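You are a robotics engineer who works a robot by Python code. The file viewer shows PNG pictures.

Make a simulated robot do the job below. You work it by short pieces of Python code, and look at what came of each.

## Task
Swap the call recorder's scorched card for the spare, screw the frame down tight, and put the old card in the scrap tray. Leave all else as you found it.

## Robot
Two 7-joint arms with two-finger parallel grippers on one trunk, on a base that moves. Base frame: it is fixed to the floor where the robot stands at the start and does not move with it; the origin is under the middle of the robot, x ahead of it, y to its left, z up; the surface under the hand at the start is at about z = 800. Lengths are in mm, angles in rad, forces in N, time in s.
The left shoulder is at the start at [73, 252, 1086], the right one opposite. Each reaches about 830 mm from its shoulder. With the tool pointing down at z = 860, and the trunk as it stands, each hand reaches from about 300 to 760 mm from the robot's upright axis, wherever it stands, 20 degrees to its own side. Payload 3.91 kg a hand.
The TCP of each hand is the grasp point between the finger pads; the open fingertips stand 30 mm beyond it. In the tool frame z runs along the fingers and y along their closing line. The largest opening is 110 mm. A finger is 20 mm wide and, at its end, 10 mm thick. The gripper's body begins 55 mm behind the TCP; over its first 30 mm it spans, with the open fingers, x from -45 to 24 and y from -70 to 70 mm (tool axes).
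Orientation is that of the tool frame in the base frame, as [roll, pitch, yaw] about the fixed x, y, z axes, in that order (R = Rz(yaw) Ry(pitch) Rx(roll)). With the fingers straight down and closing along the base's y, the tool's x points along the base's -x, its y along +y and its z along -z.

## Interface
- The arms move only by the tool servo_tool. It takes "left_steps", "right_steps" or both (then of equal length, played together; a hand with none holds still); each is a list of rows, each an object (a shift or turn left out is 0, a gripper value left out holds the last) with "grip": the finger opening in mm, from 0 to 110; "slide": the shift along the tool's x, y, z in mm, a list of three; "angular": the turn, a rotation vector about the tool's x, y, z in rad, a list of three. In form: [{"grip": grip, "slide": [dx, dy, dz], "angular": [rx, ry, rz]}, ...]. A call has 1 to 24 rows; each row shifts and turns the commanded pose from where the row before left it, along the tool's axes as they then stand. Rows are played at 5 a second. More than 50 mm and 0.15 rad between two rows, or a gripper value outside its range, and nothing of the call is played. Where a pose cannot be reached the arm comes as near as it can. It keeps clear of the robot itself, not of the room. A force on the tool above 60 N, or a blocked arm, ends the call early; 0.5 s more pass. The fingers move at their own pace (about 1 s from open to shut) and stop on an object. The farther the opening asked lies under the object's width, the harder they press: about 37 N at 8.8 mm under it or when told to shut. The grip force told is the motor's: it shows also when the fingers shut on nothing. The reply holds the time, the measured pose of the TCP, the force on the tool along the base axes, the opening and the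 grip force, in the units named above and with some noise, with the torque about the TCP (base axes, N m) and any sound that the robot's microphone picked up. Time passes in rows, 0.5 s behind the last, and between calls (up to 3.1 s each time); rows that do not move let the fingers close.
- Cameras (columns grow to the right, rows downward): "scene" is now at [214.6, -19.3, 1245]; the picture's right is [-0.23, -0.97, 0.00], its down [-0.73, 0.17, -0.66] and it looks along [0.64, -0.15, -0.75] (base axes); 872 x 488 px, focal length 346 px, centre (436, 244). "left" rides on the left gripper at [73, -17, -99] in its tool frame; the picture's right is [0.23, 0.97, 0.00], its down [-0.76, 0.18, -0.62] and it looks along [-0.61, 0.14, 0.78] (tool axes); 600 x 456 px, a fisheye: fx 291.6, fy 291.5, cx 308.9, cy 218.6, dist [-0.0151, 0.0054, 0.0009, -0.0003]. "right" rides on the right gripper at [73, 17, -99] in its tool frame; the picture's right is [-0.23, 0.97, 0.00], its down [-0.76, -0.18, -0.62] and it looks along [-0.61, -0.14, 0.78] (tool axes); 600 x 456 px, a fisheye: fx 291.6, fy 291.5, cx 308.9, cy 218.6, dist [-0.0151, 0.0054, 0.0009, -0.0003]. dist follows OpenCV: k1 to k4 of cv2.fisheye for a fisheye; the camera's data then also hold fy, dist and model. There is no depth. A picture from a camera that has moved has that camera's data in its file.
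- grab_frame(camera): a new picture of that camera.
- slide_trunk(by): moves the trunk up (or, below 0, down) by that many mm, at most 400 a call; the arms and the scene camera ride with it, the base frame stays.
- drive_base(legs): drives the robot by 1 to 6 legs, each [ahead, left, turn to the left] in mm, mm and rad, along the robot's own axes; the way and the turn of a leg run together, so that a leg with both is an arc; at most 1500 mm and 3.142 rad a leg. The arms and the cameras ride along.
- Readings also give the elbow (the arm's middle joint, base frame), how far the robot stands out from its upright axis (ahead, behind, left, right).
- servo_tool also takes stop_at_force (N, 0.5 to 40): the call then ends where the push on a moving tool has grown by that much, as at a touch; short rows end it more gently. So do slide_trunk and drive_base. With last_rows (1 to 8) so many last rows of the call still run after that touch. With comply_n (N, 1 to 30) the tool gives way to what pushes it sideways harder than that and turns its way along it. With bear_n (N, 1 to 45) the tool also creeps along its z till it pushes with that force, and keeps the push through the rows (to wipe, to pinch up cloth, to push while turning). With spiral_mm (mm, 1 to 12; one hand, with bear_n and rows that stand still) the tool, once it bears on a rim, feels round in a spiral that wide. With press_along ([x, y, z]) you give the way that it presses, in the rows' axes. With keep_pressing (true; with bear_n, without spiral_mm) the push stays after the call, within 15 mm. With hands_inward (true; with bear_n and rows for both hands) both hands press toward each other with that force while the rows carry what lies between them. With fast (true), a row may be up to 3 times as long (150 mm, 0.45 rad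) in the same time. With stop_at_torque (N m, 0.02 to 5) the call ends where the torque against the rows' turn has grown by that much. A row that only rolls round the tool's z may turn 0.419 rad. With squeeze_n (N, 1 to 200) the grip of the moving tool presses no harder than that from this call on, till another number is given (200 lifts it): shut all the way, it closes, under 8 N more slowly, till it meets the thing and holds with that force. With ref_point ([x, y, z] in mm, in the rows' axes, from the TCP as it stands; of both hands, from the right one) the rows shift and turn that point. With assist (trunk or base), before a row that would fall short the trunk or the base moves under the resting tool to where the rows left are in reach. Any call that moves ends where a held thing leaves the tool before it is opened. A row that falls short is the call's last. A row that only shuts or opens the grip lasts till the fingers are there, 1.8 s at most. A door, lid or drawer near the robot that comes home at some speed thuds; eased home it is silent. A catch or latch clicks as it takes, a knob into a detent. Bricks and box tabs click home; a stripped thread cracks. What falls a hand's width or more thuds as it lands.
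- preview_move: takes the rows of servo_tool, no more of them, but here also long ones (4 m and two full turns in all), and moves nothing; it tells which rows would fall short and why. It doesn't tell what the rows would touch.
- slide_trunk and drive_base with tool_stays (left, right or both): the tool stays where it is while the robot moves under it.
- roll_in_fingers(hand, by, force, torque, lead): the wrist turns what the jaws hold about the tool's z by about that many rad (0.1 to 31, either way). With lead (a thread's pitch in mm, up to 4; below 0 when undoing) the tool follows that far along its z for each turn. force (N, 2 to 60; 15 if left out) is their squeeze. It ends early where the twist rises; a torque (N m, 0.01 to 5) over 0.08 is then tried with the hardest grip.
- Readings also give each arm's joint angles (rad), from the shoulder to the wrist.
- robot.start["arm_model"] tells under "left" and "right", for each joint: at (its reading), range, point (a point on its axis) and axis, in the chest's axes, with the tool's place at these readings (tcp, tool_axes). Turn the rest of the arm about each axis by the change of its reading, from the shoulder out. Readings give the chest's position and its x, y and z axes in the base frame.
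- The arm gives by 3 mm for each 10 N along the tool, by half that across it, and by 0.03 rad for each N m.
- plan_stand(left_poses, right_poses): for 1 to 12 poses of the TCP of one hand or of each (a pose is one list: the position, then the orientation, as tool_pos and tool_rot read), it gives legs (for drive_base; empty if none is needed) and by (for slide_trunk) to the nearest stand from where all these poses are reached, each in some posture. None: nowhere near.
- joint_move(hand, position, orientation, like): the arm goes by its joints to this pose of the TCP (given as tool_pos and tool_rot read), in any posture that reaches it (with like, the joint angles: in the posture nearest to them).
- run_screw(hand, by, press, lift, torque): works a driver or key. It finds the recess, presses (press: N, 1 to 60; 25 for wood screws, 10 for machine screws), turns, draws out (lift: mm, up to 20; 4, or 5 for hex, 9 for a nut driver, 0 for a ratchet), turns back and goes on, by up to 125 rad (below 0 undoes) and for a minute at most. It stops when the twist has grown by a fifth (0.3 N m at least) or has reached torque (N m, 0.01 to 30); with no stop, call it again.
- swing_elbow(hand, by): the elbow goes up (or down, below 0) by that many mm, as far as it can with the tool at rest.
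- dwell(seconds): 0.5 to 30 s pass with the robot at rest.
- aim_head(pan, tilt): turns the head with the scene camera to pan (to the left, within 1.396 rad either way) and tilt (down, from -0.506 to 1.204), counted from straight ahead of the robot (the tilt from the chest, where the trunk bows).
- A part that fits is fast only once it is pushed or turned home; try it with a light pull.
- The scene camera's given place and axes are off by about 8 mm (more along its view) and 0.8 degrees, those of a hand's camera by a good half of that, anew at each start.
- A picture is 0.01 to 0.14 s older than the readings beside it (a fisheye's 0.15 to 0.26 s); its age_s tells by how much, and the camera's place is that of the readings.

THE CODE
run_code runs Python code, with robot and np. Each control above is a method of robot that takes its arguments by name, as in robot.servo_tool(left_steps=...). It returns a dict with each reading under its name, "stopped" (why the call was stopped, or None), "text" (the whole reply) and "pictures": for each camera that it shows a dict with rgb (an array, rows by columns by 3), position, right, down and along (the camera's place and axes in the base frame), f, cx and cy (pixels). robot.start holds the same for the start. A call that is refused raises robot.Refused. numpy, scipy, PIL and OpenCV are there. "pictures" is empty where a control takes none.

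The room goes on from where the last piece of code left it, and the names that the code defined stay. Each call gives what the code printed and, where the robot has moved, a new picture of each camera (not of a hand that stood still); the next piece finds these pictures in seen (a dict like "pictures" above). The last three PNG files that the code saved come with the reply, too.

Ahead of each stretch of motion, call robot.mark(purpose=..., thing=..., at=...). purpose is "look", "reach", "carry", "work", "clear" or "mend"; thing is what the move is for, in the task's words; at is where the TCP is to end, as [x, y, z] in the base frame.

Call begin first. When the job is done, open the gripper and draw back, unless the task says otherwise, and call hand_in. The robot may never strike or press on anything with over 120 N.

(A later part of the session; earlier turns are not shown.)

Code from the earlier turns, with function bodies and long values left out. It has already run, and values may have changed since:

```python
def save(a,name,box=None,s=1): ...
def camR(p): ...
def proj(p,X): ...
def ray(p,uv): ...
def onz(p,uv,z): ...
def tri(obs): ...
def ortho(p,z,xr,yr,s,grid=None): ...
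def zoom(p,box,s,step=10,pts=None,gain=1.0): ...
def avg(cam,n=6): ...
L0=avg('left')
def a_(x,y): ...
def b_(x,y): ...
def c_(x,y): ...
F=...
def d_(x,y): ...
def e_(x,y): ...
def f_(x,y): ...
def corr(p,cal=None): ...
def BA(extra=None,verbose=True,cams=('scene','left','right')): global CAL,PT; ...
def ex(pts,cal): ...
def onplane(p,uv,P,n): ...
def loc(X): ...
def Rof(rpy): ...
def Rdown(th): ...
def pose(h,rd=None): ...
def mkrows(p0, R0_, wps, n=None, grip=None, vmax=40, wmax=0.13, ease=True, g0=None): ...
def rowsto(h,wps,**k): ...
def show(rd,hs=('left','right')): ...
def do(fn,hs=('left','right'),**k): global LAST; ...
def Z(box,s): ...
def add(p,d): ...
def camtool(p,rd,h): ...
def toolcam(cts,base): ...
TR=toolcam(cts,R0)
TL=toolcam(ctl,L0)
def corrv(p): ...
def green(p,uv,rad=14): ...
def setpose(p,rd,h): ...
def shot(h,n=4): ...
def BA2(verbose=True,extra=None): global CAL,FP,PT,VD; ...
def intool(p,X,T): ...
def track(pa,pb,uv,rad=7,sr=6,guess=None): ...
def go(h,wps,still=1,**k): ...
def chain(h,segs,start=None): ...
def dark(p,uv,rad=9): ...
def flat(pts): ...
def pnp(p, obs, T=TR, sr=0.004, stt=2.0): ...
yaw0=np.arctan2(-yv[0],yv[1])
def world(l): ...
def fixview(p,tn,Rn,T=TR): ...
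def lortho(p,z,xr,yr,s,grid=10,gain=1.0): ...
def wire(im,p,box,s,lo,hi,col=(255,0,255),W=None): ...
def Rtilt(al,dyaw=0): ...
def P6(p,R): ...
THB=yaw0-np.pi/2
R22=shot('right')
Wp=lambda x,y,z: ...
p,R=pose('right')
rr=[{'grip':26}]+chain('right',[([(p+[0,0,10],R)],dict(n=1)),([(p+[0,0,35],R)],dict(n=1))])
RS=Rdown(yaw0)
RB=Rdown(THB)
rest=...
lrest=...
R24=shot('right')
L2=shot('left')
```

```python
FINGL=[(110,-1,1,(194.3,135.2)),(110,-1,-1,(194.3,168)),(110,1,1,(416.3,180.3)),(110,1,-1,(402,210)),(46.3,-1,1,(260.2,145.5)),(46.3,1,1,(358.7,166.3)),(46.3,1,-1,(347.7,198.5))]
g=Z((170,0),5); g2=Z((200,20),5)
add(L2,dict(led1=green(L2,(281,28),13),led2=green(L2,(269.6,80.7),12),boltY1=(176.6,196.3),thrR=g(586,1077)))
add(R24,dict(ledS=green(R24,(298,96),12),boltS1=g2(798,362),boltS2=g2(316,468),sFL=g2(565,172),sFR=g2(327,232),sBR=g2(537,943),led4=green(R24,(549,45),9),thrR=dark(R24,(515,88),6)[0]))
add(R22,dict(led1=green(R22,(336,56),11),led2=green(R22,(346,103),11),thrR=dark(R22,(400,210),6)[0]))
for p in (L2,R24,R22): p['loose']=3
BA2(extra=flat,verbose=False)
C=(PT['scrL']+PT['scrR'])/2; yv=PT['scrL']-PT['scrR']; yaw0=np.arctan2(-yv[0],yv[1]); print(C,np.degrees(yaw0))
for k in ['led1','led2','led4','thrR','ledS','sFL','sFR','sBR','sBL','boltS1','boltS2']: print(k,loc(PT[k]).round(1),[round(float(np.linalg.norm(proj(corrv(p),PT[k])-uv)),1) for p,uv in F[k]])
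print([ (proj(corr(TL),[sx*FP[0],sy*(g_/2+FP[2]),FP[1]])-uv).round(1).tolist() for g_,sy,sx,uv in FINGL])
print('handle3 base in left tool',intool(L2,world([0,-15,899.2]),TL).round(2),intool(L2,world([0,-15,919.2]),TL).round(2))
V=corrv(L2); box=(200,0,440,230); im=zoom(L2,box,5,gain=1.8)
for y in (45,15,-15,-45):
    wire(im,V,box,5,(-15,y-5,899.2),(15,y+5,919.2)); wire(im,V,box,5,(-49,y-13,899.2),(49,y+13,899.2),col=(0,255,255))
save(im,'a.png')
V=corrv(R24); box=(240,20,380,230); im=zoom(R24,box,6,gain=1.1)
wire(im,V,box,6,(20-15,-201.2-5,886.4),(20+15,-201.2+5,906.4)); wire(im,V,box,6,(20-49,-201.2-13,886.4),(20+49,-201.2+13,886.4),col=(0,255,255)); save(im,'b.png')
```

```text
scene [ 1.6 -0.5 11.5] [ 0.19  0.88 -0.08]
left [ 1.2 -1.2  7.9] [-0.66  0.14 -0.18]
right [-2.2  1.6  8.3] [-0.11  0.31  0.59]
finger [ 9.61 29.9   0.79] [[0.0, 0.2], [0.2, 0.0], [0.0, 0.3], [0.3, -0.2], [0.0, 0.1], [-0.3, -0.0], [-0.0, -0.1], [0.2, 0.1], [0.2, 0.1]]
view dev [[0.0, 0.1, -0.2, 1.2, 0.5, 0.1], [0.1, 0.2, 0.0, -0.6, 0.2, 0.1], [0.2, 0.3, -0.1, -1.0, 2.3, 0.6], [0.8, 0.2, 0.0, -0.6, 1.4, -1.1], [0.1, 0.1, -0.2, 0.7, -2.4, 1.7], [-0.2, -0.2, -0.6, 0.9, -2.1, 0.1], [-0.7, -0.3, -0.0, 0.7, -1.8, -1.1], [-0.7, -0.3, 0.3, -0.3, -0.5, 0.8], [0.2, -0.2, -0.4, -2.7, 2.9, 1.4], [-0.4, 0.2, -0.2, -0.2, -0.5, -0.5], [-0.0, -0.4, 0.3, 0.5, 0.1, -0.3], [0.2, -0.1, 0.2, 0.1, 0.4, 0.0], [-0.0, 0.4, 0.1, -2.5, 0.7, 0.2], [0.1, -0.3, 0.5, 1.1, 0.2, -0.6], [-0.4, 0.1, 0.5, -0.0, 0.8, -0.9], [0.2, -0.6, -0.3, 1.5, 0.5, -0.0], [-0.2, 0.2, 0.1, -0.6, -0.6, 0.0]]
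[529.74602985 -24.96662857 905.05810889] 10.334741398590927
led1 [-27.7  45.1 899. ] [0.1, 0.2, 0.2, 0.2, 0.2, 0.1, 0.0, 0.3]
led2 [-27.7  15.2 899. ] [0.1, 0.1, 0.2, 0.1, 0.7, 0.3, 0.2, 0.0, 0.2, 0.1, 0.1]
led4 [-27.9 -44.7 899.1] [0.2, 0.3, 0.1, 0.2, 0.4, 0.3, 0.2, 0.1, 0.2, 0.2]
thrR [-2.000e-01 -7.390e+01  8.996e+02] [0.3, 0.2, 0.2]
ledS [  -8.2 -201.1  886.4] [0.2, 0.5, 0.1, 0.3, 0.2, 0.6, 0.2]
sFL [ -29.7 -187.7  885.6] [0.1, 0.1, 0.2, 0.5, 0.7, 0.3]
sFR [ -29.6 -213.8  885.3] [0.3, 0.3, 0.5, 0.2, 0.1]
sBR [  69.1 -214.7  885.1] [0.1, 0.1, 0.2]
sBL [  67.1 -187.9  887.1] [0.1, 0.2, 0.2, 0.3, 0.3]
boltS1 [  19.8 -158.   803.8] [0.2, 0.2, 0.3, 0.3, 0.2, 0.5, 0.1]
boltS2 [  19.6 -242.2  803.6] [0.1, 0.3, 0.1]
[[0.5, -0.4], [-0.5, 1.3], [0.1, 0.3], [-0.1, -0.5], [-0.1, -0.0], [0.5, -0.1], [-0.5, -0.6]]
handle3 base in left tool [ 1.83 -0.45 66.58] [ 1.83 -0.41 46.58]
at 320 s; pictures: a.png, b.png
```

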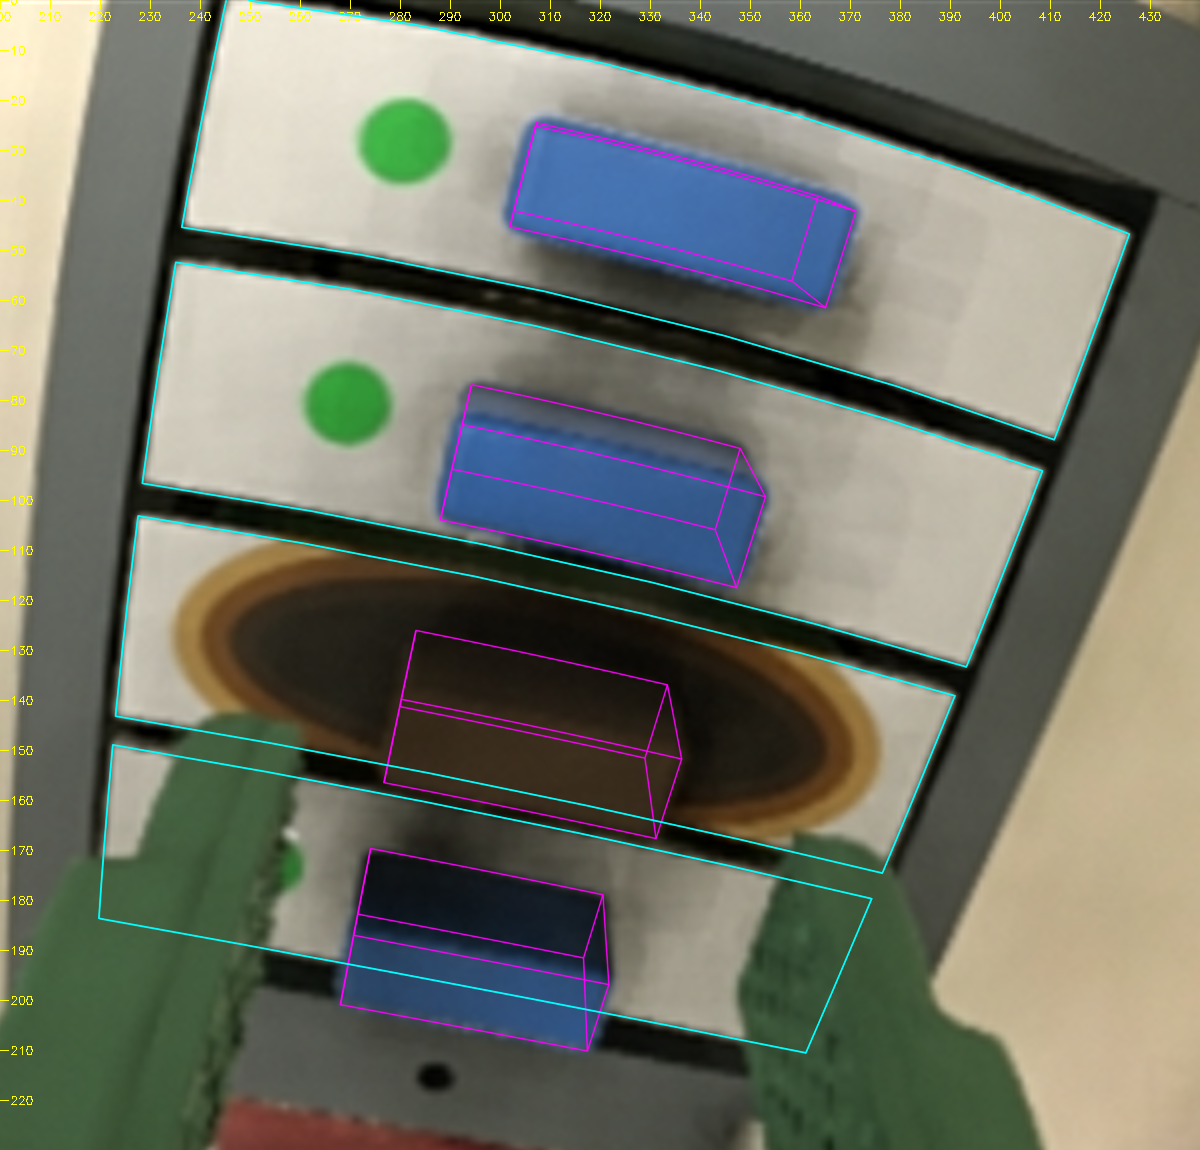

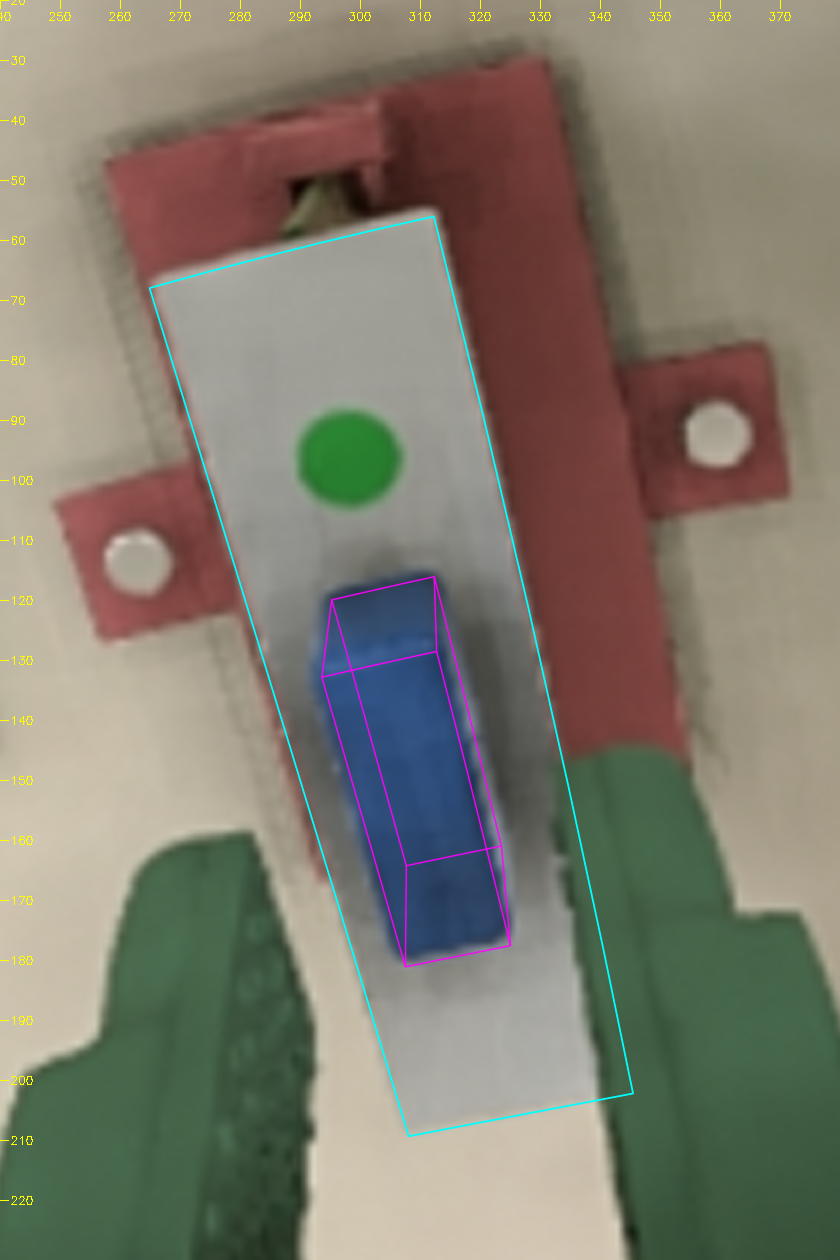

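```python
robot.mark(purpose="reach",thing="scorched card",at=[float(v) for v in world([0,-15,933])])
lr=[{'slide':[1.0,-0.25,8]},{'slide':[0.8,-0.2,12]},{'slide':[0,0,8]},{'slide':[0,0,4.6],'grip':38},{'grip':10},{},{},{}]
r=do(robot.servo_tool,hs=['left'],left_steps=lr)
L3=shot('left')
```

```text
t 322.1 stopped: None
left [532.3 -38.8 933.6] th -79.5 z [ 0.     0.002 -1.   ] F [0.1, 0.2, 0.1] T [-0.01, -0.01, 0.04] grip 31.0 37.6 q [2.176, 0.061, -1.55, 1.307, 1.63, -1.611, -0.141]
  > left joints allow a turn about the tool's z of: [2.793, -3.142]
at 322 s; pictures: scene, left
```

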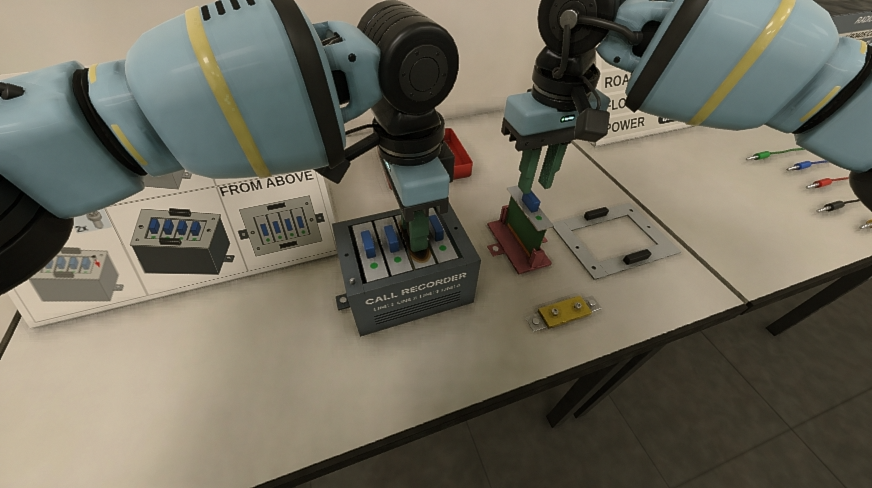

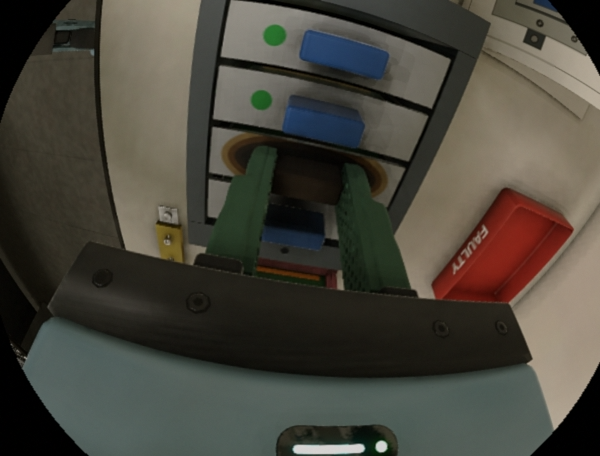

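```python
robot.mark(purpose="work",thing="scorched card, out of the recorder",at=[float(v) for v in world([0,-15,1052])])
lr=[{'slide':[0,0,-2]},{'slide':[0,0,-3]},{'slide':[0,0,-4]},{'slide':[0,0,-5]},{'slide':[0,0,-5]},{'slide':[0,0,-5]}]
print(robot.preview_move(left_steps=lr+[{'slide':[0,0,-20]}]*5)['text'])
r=do(robot.servo_tool,hs=['left'],left_steps=lr,stop_at_force=40)
```

```text
every row is in reach
t 323.8 stopped: None
left [531.5 -38.5 956.3] th -79.5 z [ 0.     0.002 -1.   ] F [-0.3, -0.7, -0.4] T [0.0, 0.03, -0.05] grip 31.0 37.6 q [2.217, 0.058, -1.539, 1.297, 1.667, -1.635, -0.147]
  > left joints allow a turn about the tool's z of: [2.793, -3.142]
  > heard: pop
at 324 s; pictures: scene, left
```

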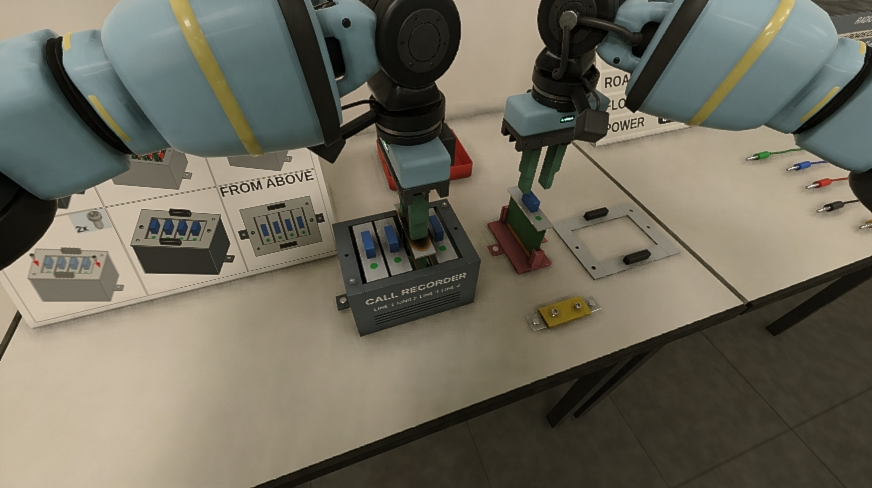

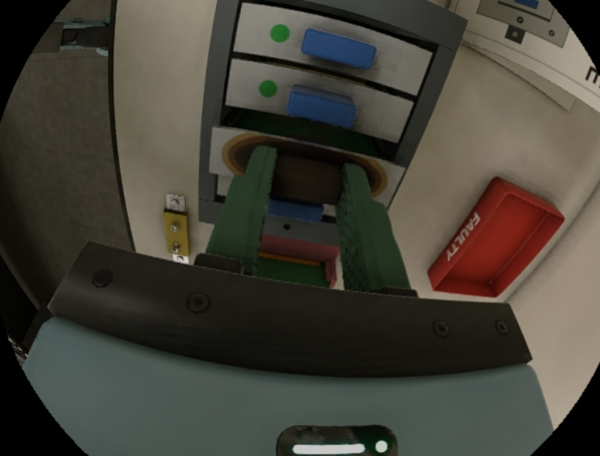

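```python
robot.mark(purpose="carry",thing="scorched card, held clear of the recorder",at=[420,290,1040])
p,R=pose('left')
lr=[{'slide':[0,0,-10]},{'slide':[0,0,-16]},{'slide':[0,0,-18]},{'slide':[0,0,-18]},{'slide':[0,0,-18]},{'slide':[0,0,-16]}]
p1=p+R@np.array([0,0,-96])
lr+=mkrows(p1,R,[(p1+[-5,18,8],R),((470,150,1058),R),((420,290,1040),R)],vmax=38)
print(len(lr),robot.preview_move(left_steps=lr)['text'])
r=do(robot.servo_tool,hs=['left'],left_steps=lr+[{}])
S7=avg('scene',6); S7['cam']='scene'
save(zoom(S7,(325,190,490,340),8,gain=2.0),'a.png')
R25=shot('right')
save(zoom(R25,(480,0,600,190),7,gain=1.6),'b.png')
```

```text
17 every row is in reach
t 327.6 stopped: None
left [ 420.6  290.7 1039.5] th -79.5 z [ 0.001  0.    -1.   ] F [-0.4, -0.2, 0.0] T [0.03, -0.03, 0.03] grip 31.0 36.5 q [2.358, 1.075, -1.415, 2.073, 1.868, -1.838, -0.342]
  > left joints allow a turn about the tool's z of: [2.618, -3.316]
at 328 s; pictures: scene, left, a.png, b.png
```

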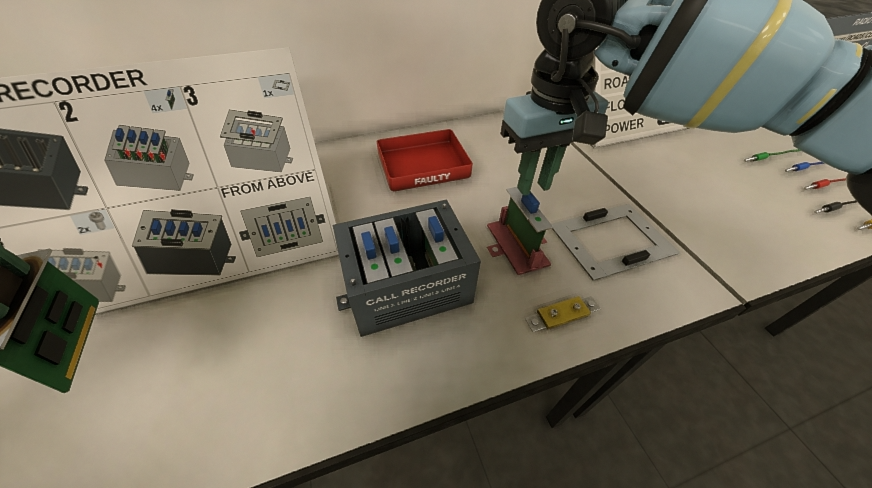

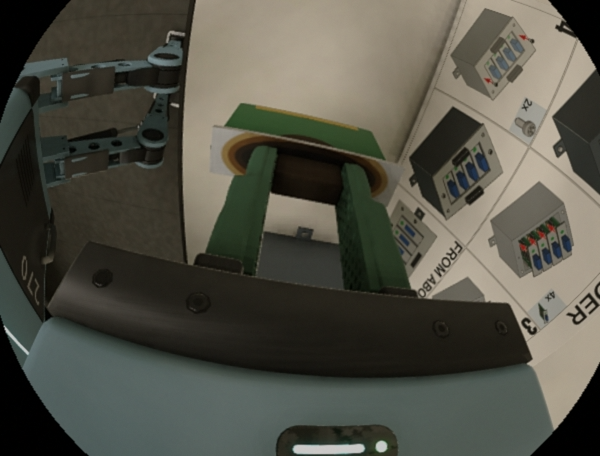

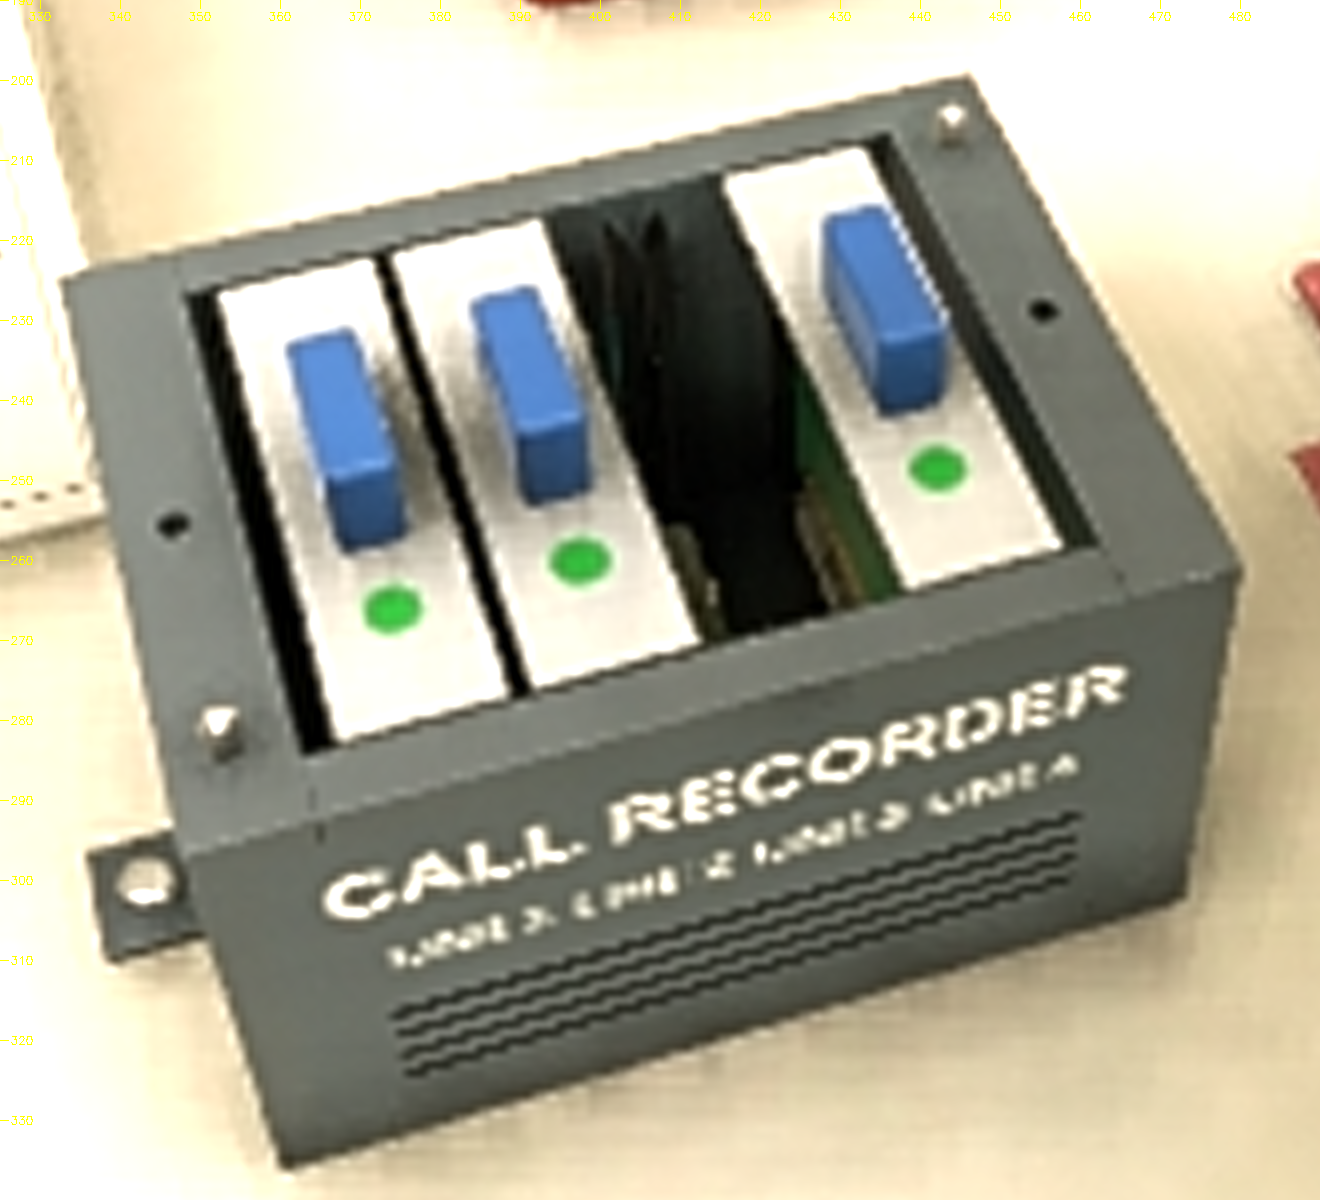

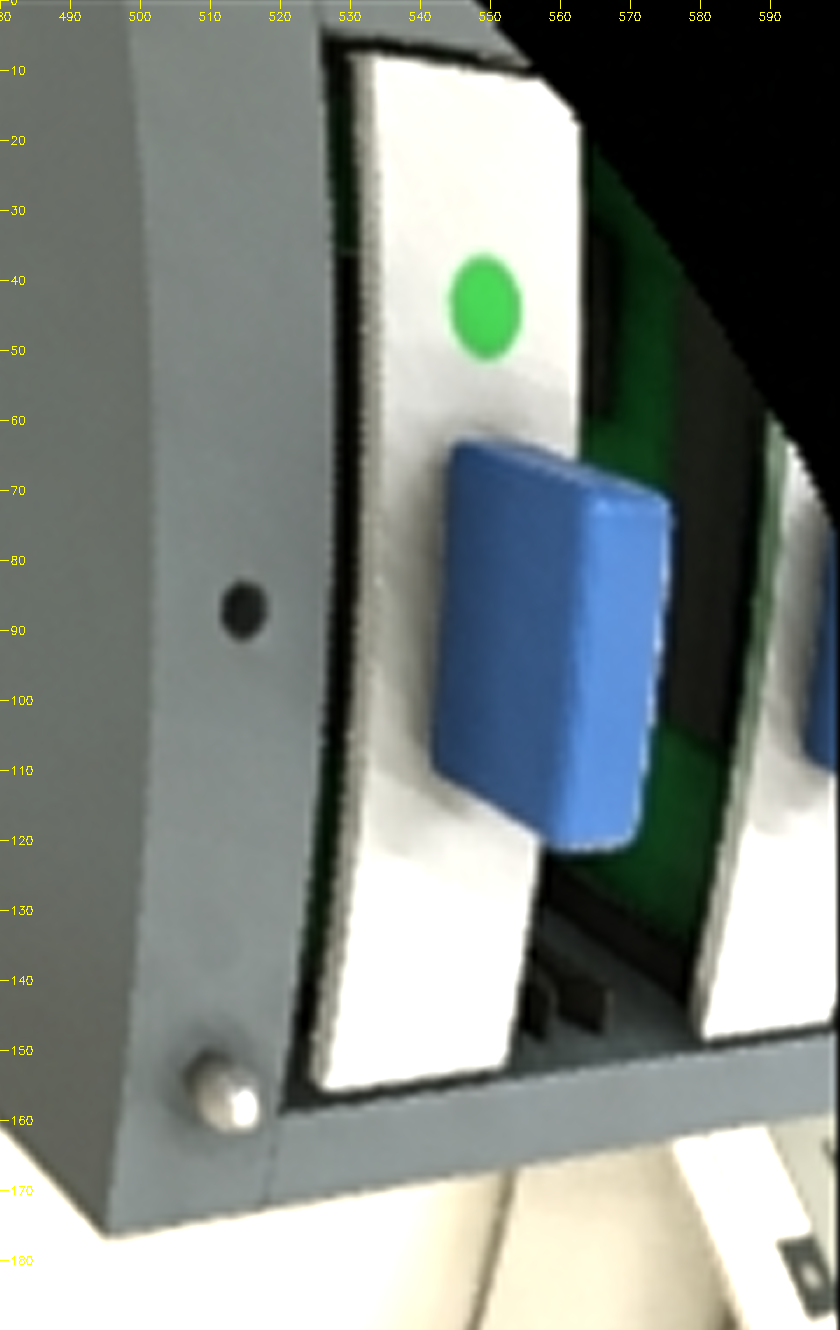

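```python
g2=Z((200,20),5)
o25=[('ledS',green(R25,(298,96),12)),('led4',green(R25,(549,44),9)),('thrR',dark(R25,(515,87),6)[0]),('boltS1',track(R24,R25,g2(798,362),rad=8)[0]),('boltS2',track(R24,R25,g2(316,468),rad=8)[0])]
tn,Rn=pnp(R25,o25); print(loc(tn).round(2),Rn[:,2].round(4),np.degrees(np.arctan2(-Rn[1,0],-Rn[0,0])-yaw0))
RS=Rdown(yaw0); G=world([19.7,-201.0,920.7])
robot.mark(purpose="reach",thing="spare card",at=[float(v) for v in G])
rr=chain('right',[([(G+[0,0,22],RS)],dict(n=1)),([(G+[0,0,11],RS)],dict(n=1)),([(G+[0,0,3.5],RS)],dict(n=1)),([(G,RS)],dict(n=1,grip=18))],start=(tn,Rn))+[{'grip':0},{},{},{}]
r=do(robot.servo_tool,hs=['right'],right_steps=rr)
R26=shot('right')
save(zoom(R26,(220,0,420,260),5,gain=1.1),'a.png')
```

```text
pnp shift [ 0.7  -0.37 -0.8 ] [ 0.2  0.8 -0.1] res [0.09 0.22 0.21 0.15 0.21]
[  20.01 -199.94  951.9 ] [ 0.0031 -0.0104 -0.9999] -0.15276496985798335
t 329.7 stopped: None
right [ 585.  -218.   919.8] th 10.2 z [-0.004  0.011 -1.   ] F [1.0, -0.3, -0.3] T [0.05, 0.01, 0.01] grip 10.9 36.7 q [2.084, 0.639, -1.475, 1.47, -1.587, 1.649, -2.489]
  > right joints allow a turn about the tool's z of: [5.411, -0.524]
at 330 s; pictures: scene, right, a.png
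```

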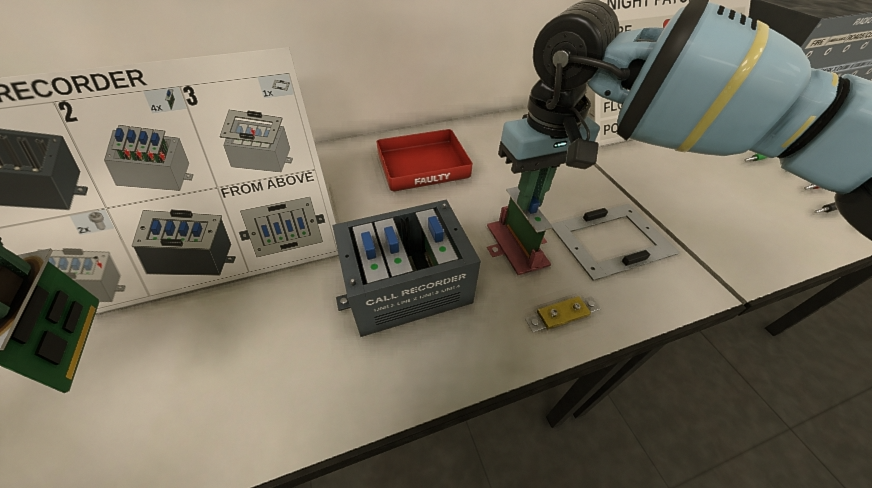

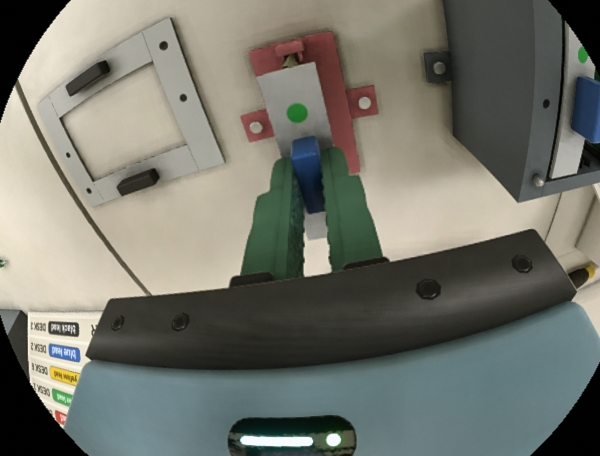

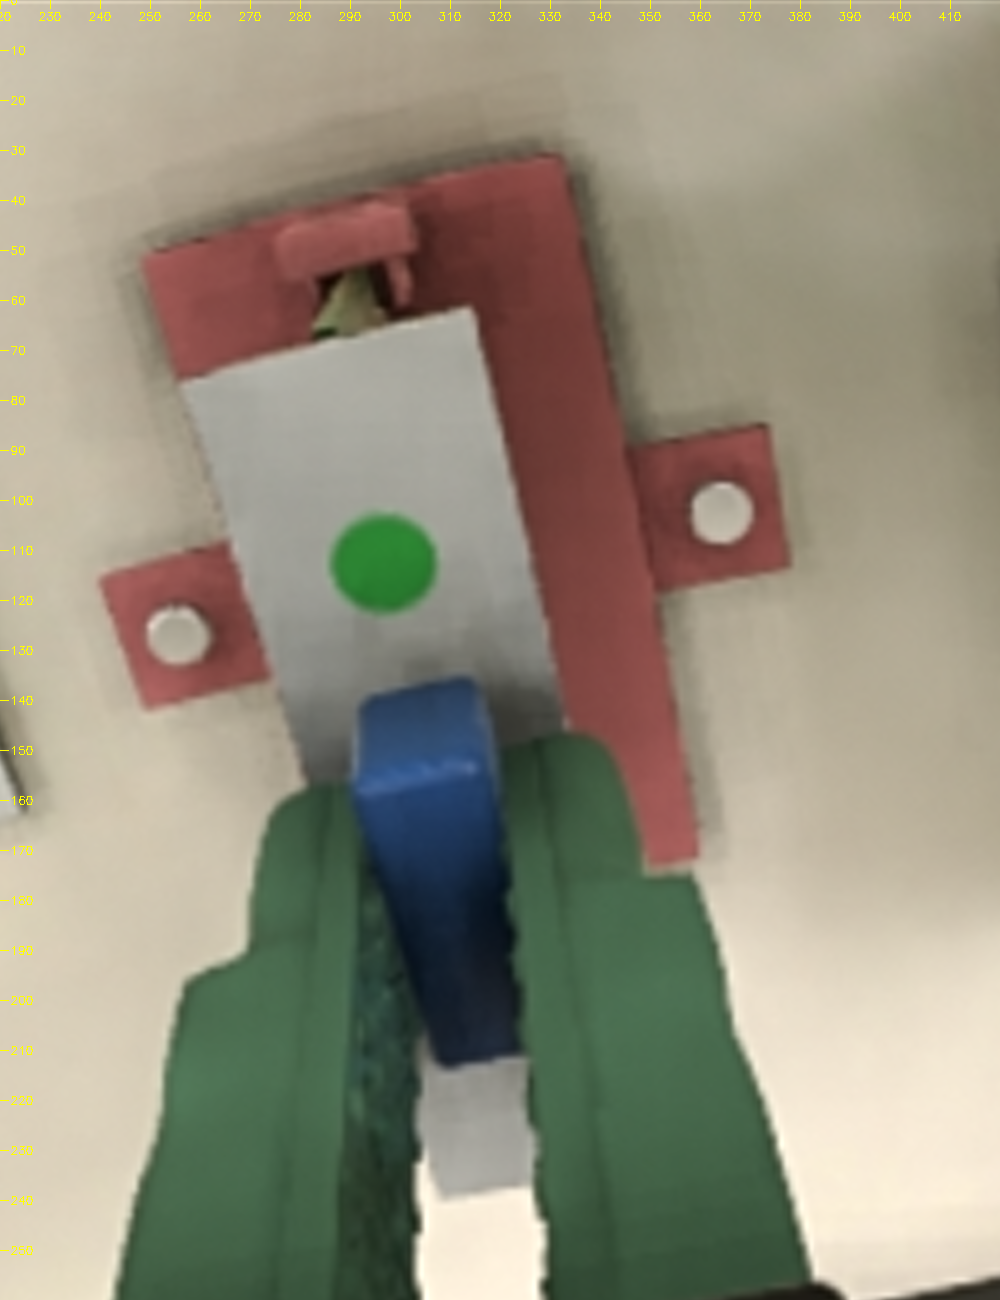

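```python
robot.mark(purpose="carry",thing="spare card, into slot 3",at=[float(v) for v in world([0,-15,932.5])])
p,R=pose('right')
rr=chain('right',[([(p+[0,0,6],R)],dict(n=1)),([(p+[0,0,20],R)],dict(n=1)),([(p+[0,0,42],R)],dict(n=1)),
  ([(world([19,-195,1010]),RS),(world([16,-170,1046]),RS),(world([8,-100,1056]),RS),(world([1,-25,1052]),RS)],dict(vmax=32,ease=False)),
  ([(world([0,-15,1044]),RS)],dict(n=1)),([(world([0,-15,1032]),RS)],dict(n=1)),([(world([0,-15,1025]),RS)],dict(n=1))])+[{},{}]
print(len(rr),robot.preview_move(right_steps=rr)['text'])
r=do(robot.servo_tool,hs=['right'],right_steps=rr)
R27=shot('right',6); S8=avg('scene',6); S8['cam']='scene'
save(zoom(R27,(210,0,410,260),5,gain=1.3,pts=[proj(corr(R27),PT[k]) for k in PT]),'a.png')
save(zoom(S8,(335,130,485,300),7,gain=1.6),'b.png')
```

```text
16 every row is in reach
t 333.0 stopped: None
right [ 532.6  -39.9 1025.6] th 10.2 z [-0.004 -0.005 -1.   ] F [-0.1, 0.1, -1.2] T [0.02, -0.02, -0.02] grip 10.9 37.1 q [2.358, 0.258, -1.536, 1.424, -1.344, 1.709, -2.135]
  > right joints allow a turn about the tool's z of: [5.585, -0.873]
at 333 s; pictures: scene, right, a.png, b.png
```

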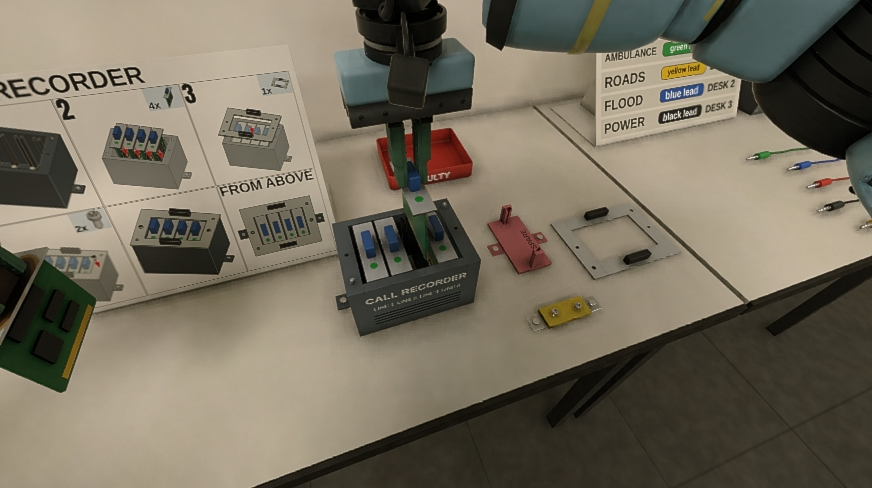

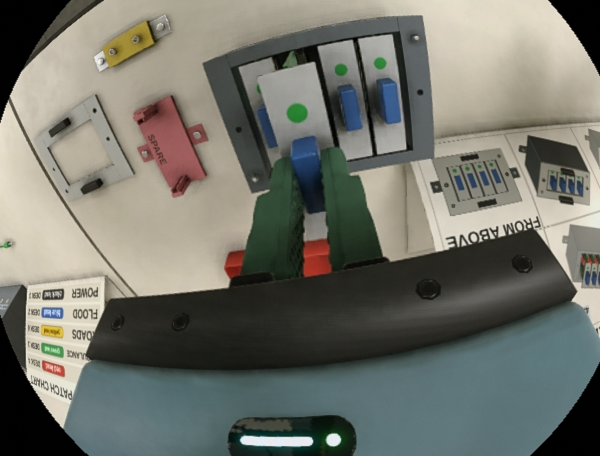

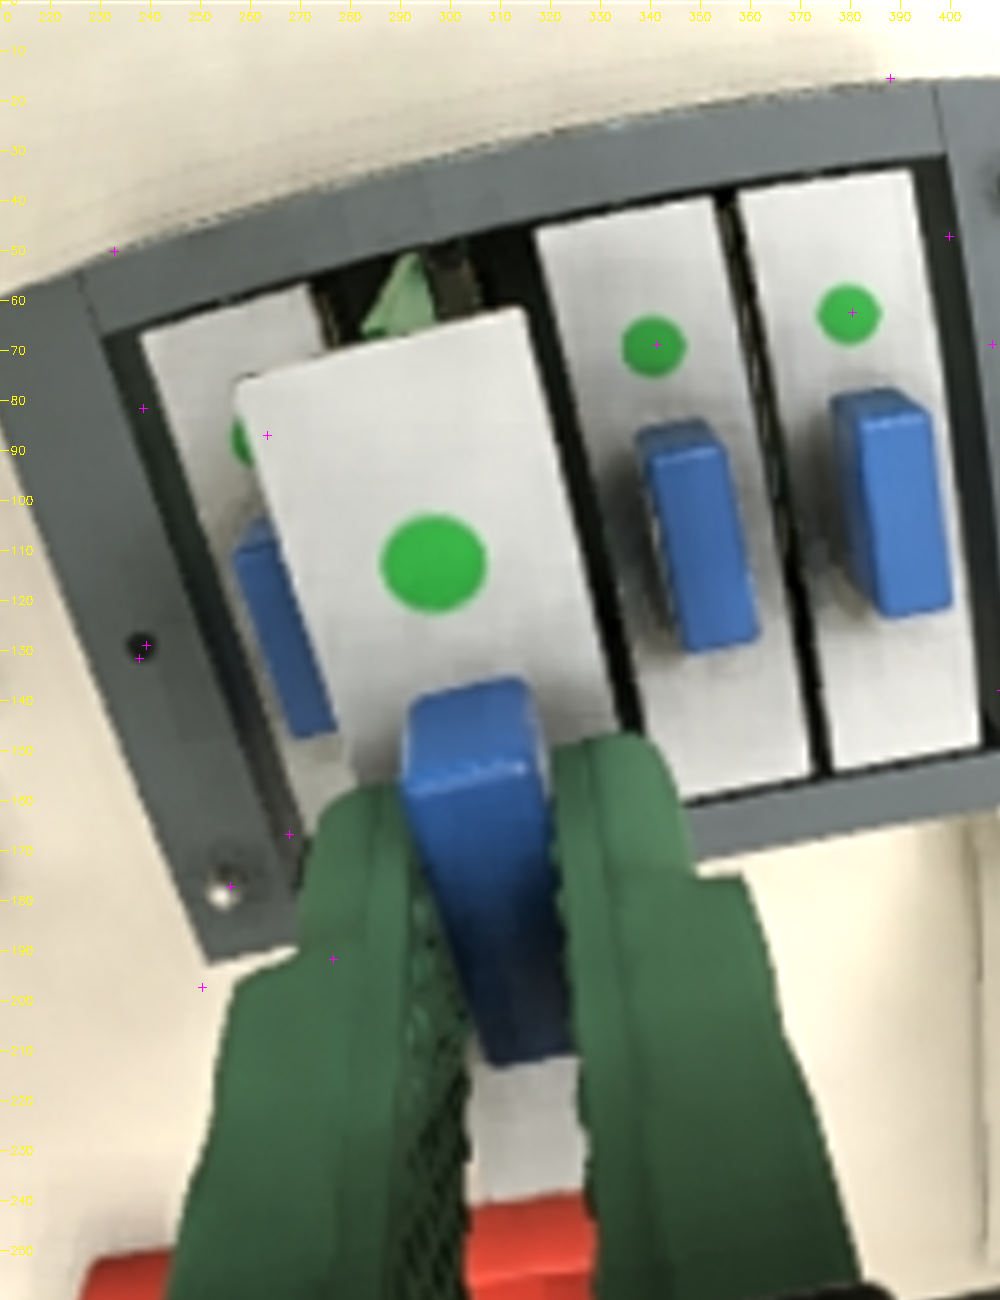

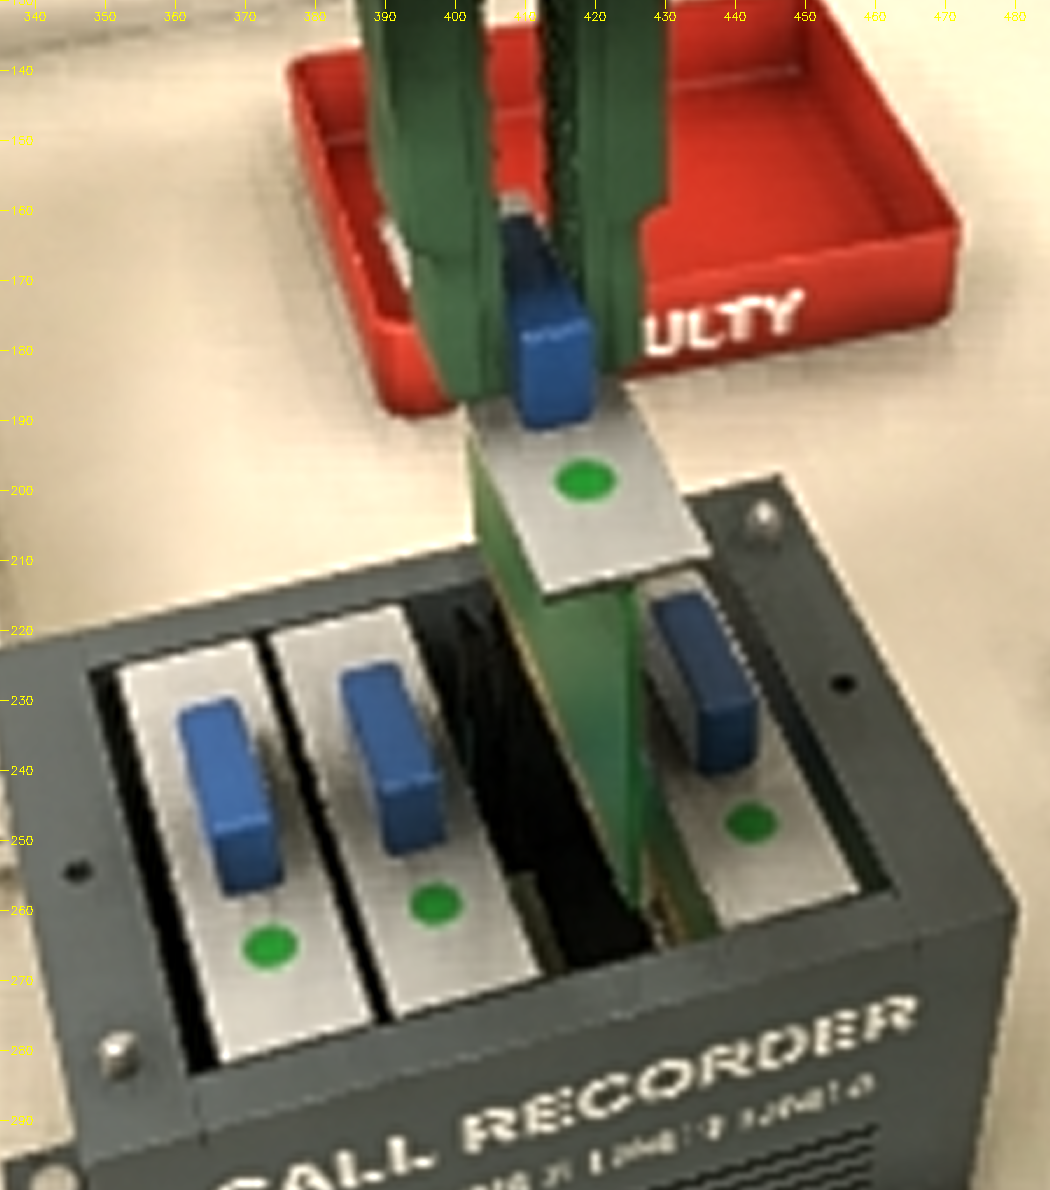

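```python
cr=corr(R27); ct=corr(TR)
o27=[('led1',green(R27,(380,63),9)),('led2',green(R27,(340.7,69),9)),('thrR',dark(R27,(238,129),6)[0])]
save(zoom(R27,(80,0,240,200),6,gain=1.0,pts=[proj(cr,PT[k]) for k in PT]),'c.png')
tn,Rn=pnp(R27,o27,sr=0.002); print(loc(tn).round(2),Rn[:,2].round(4),np.degrees(np.arctan2(-Rn[1,0],-Rn[0,0])-yaw0))
g=Z((210,0),5)
led=green(R27,(297,112.5),14); cfl=g(523,307); cfr=g(231,381)
for z in (32.5,33.4,34.5):
    a,b,c=onz(ct,led,z),onz(ct,cfl,z),onz(ct,cfr,z); print(z,a.round(2),b.round(2),c.round(2),np.linalg.norm(b-c))
for z in (115,116.5,118): 
    q=onz(ct,g(411,253),z); print('pcb low front',z,q.round(2),loc(tn+Rn@q).round(2))
V=fixview(R27,tn,Rn); box=(250,30,350,100); im=zoom(R27,box,12,gain=2.0)
Wt=lambda l: tn+Rn@np.array(l)
wire(im,V,box,12,(-49,-0.8,35),(49,0.8,116.3),W=Wt); save(im,'a.png')
o8=[('led1',green(S8,(373.5,265),6)),('led2',green(S8,(397,259),6)),('led4',green(S8,(442,247.5),6))]
c8=corr(S8); off=np.mean([uv-proj(c8,PT[k]) for k,uv in o8],0); print('scene off',off)
c8['cx']+=off[0]; c8['cy']+=off[1]
box=(385,150,450,275); im=zoom(S8,box,10,gain=1.8); wire(im,c8,box,10,(-49,-0.8,35),(49,0.8,116.3),W=Wt); wire(im,c8,box,10,(-49,-13,33.4),(49,13,33.4),W=Wt,col=(0,255,255)); save(im,'b.png')
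```

```text
pnp shift [-0.17  0.55 -0.27] [ 0.  -0.  -0.5] res [0.13 0.03 0.11]
[ 6.00000e-02 -1.46300e+01  1.02533e+03] [-0.0041 -0.0054 -1.    ] -0.12843178857486715
32.5 [28.95  0.1  32.5 ] [50.   13.13 32.5 ] [ 50.06 -12.42  32.5 ] 25.555434205863367
33.4 [28.68  0.   33.4 ] [49.88 13.13 33.4 ] [ 49.93 -12.61  33.4 ] 25.737894662880905
34.5 [28.34 -0.11 34.5 ] [49.73 13.13 34.5 ] [ 49.78 -12.83  34.5 ] 25.960901888124567
pcb low front 115 [ 5.011e+01 -6.000e-02  1.150e+02] [-50.63 -15.1  910.59]
pcb low front 116.5 [ 49.98  -0.15 116.5 ] [-50.51 -15.21 909.09]
pcb low front 118 [ 49.86  -0.25 118.  ] [-50.39 -15.31 907.59]
scene off [-0.26812596  0.38842479]
at 333 s; pictures: c.png, a.png, b.png
```

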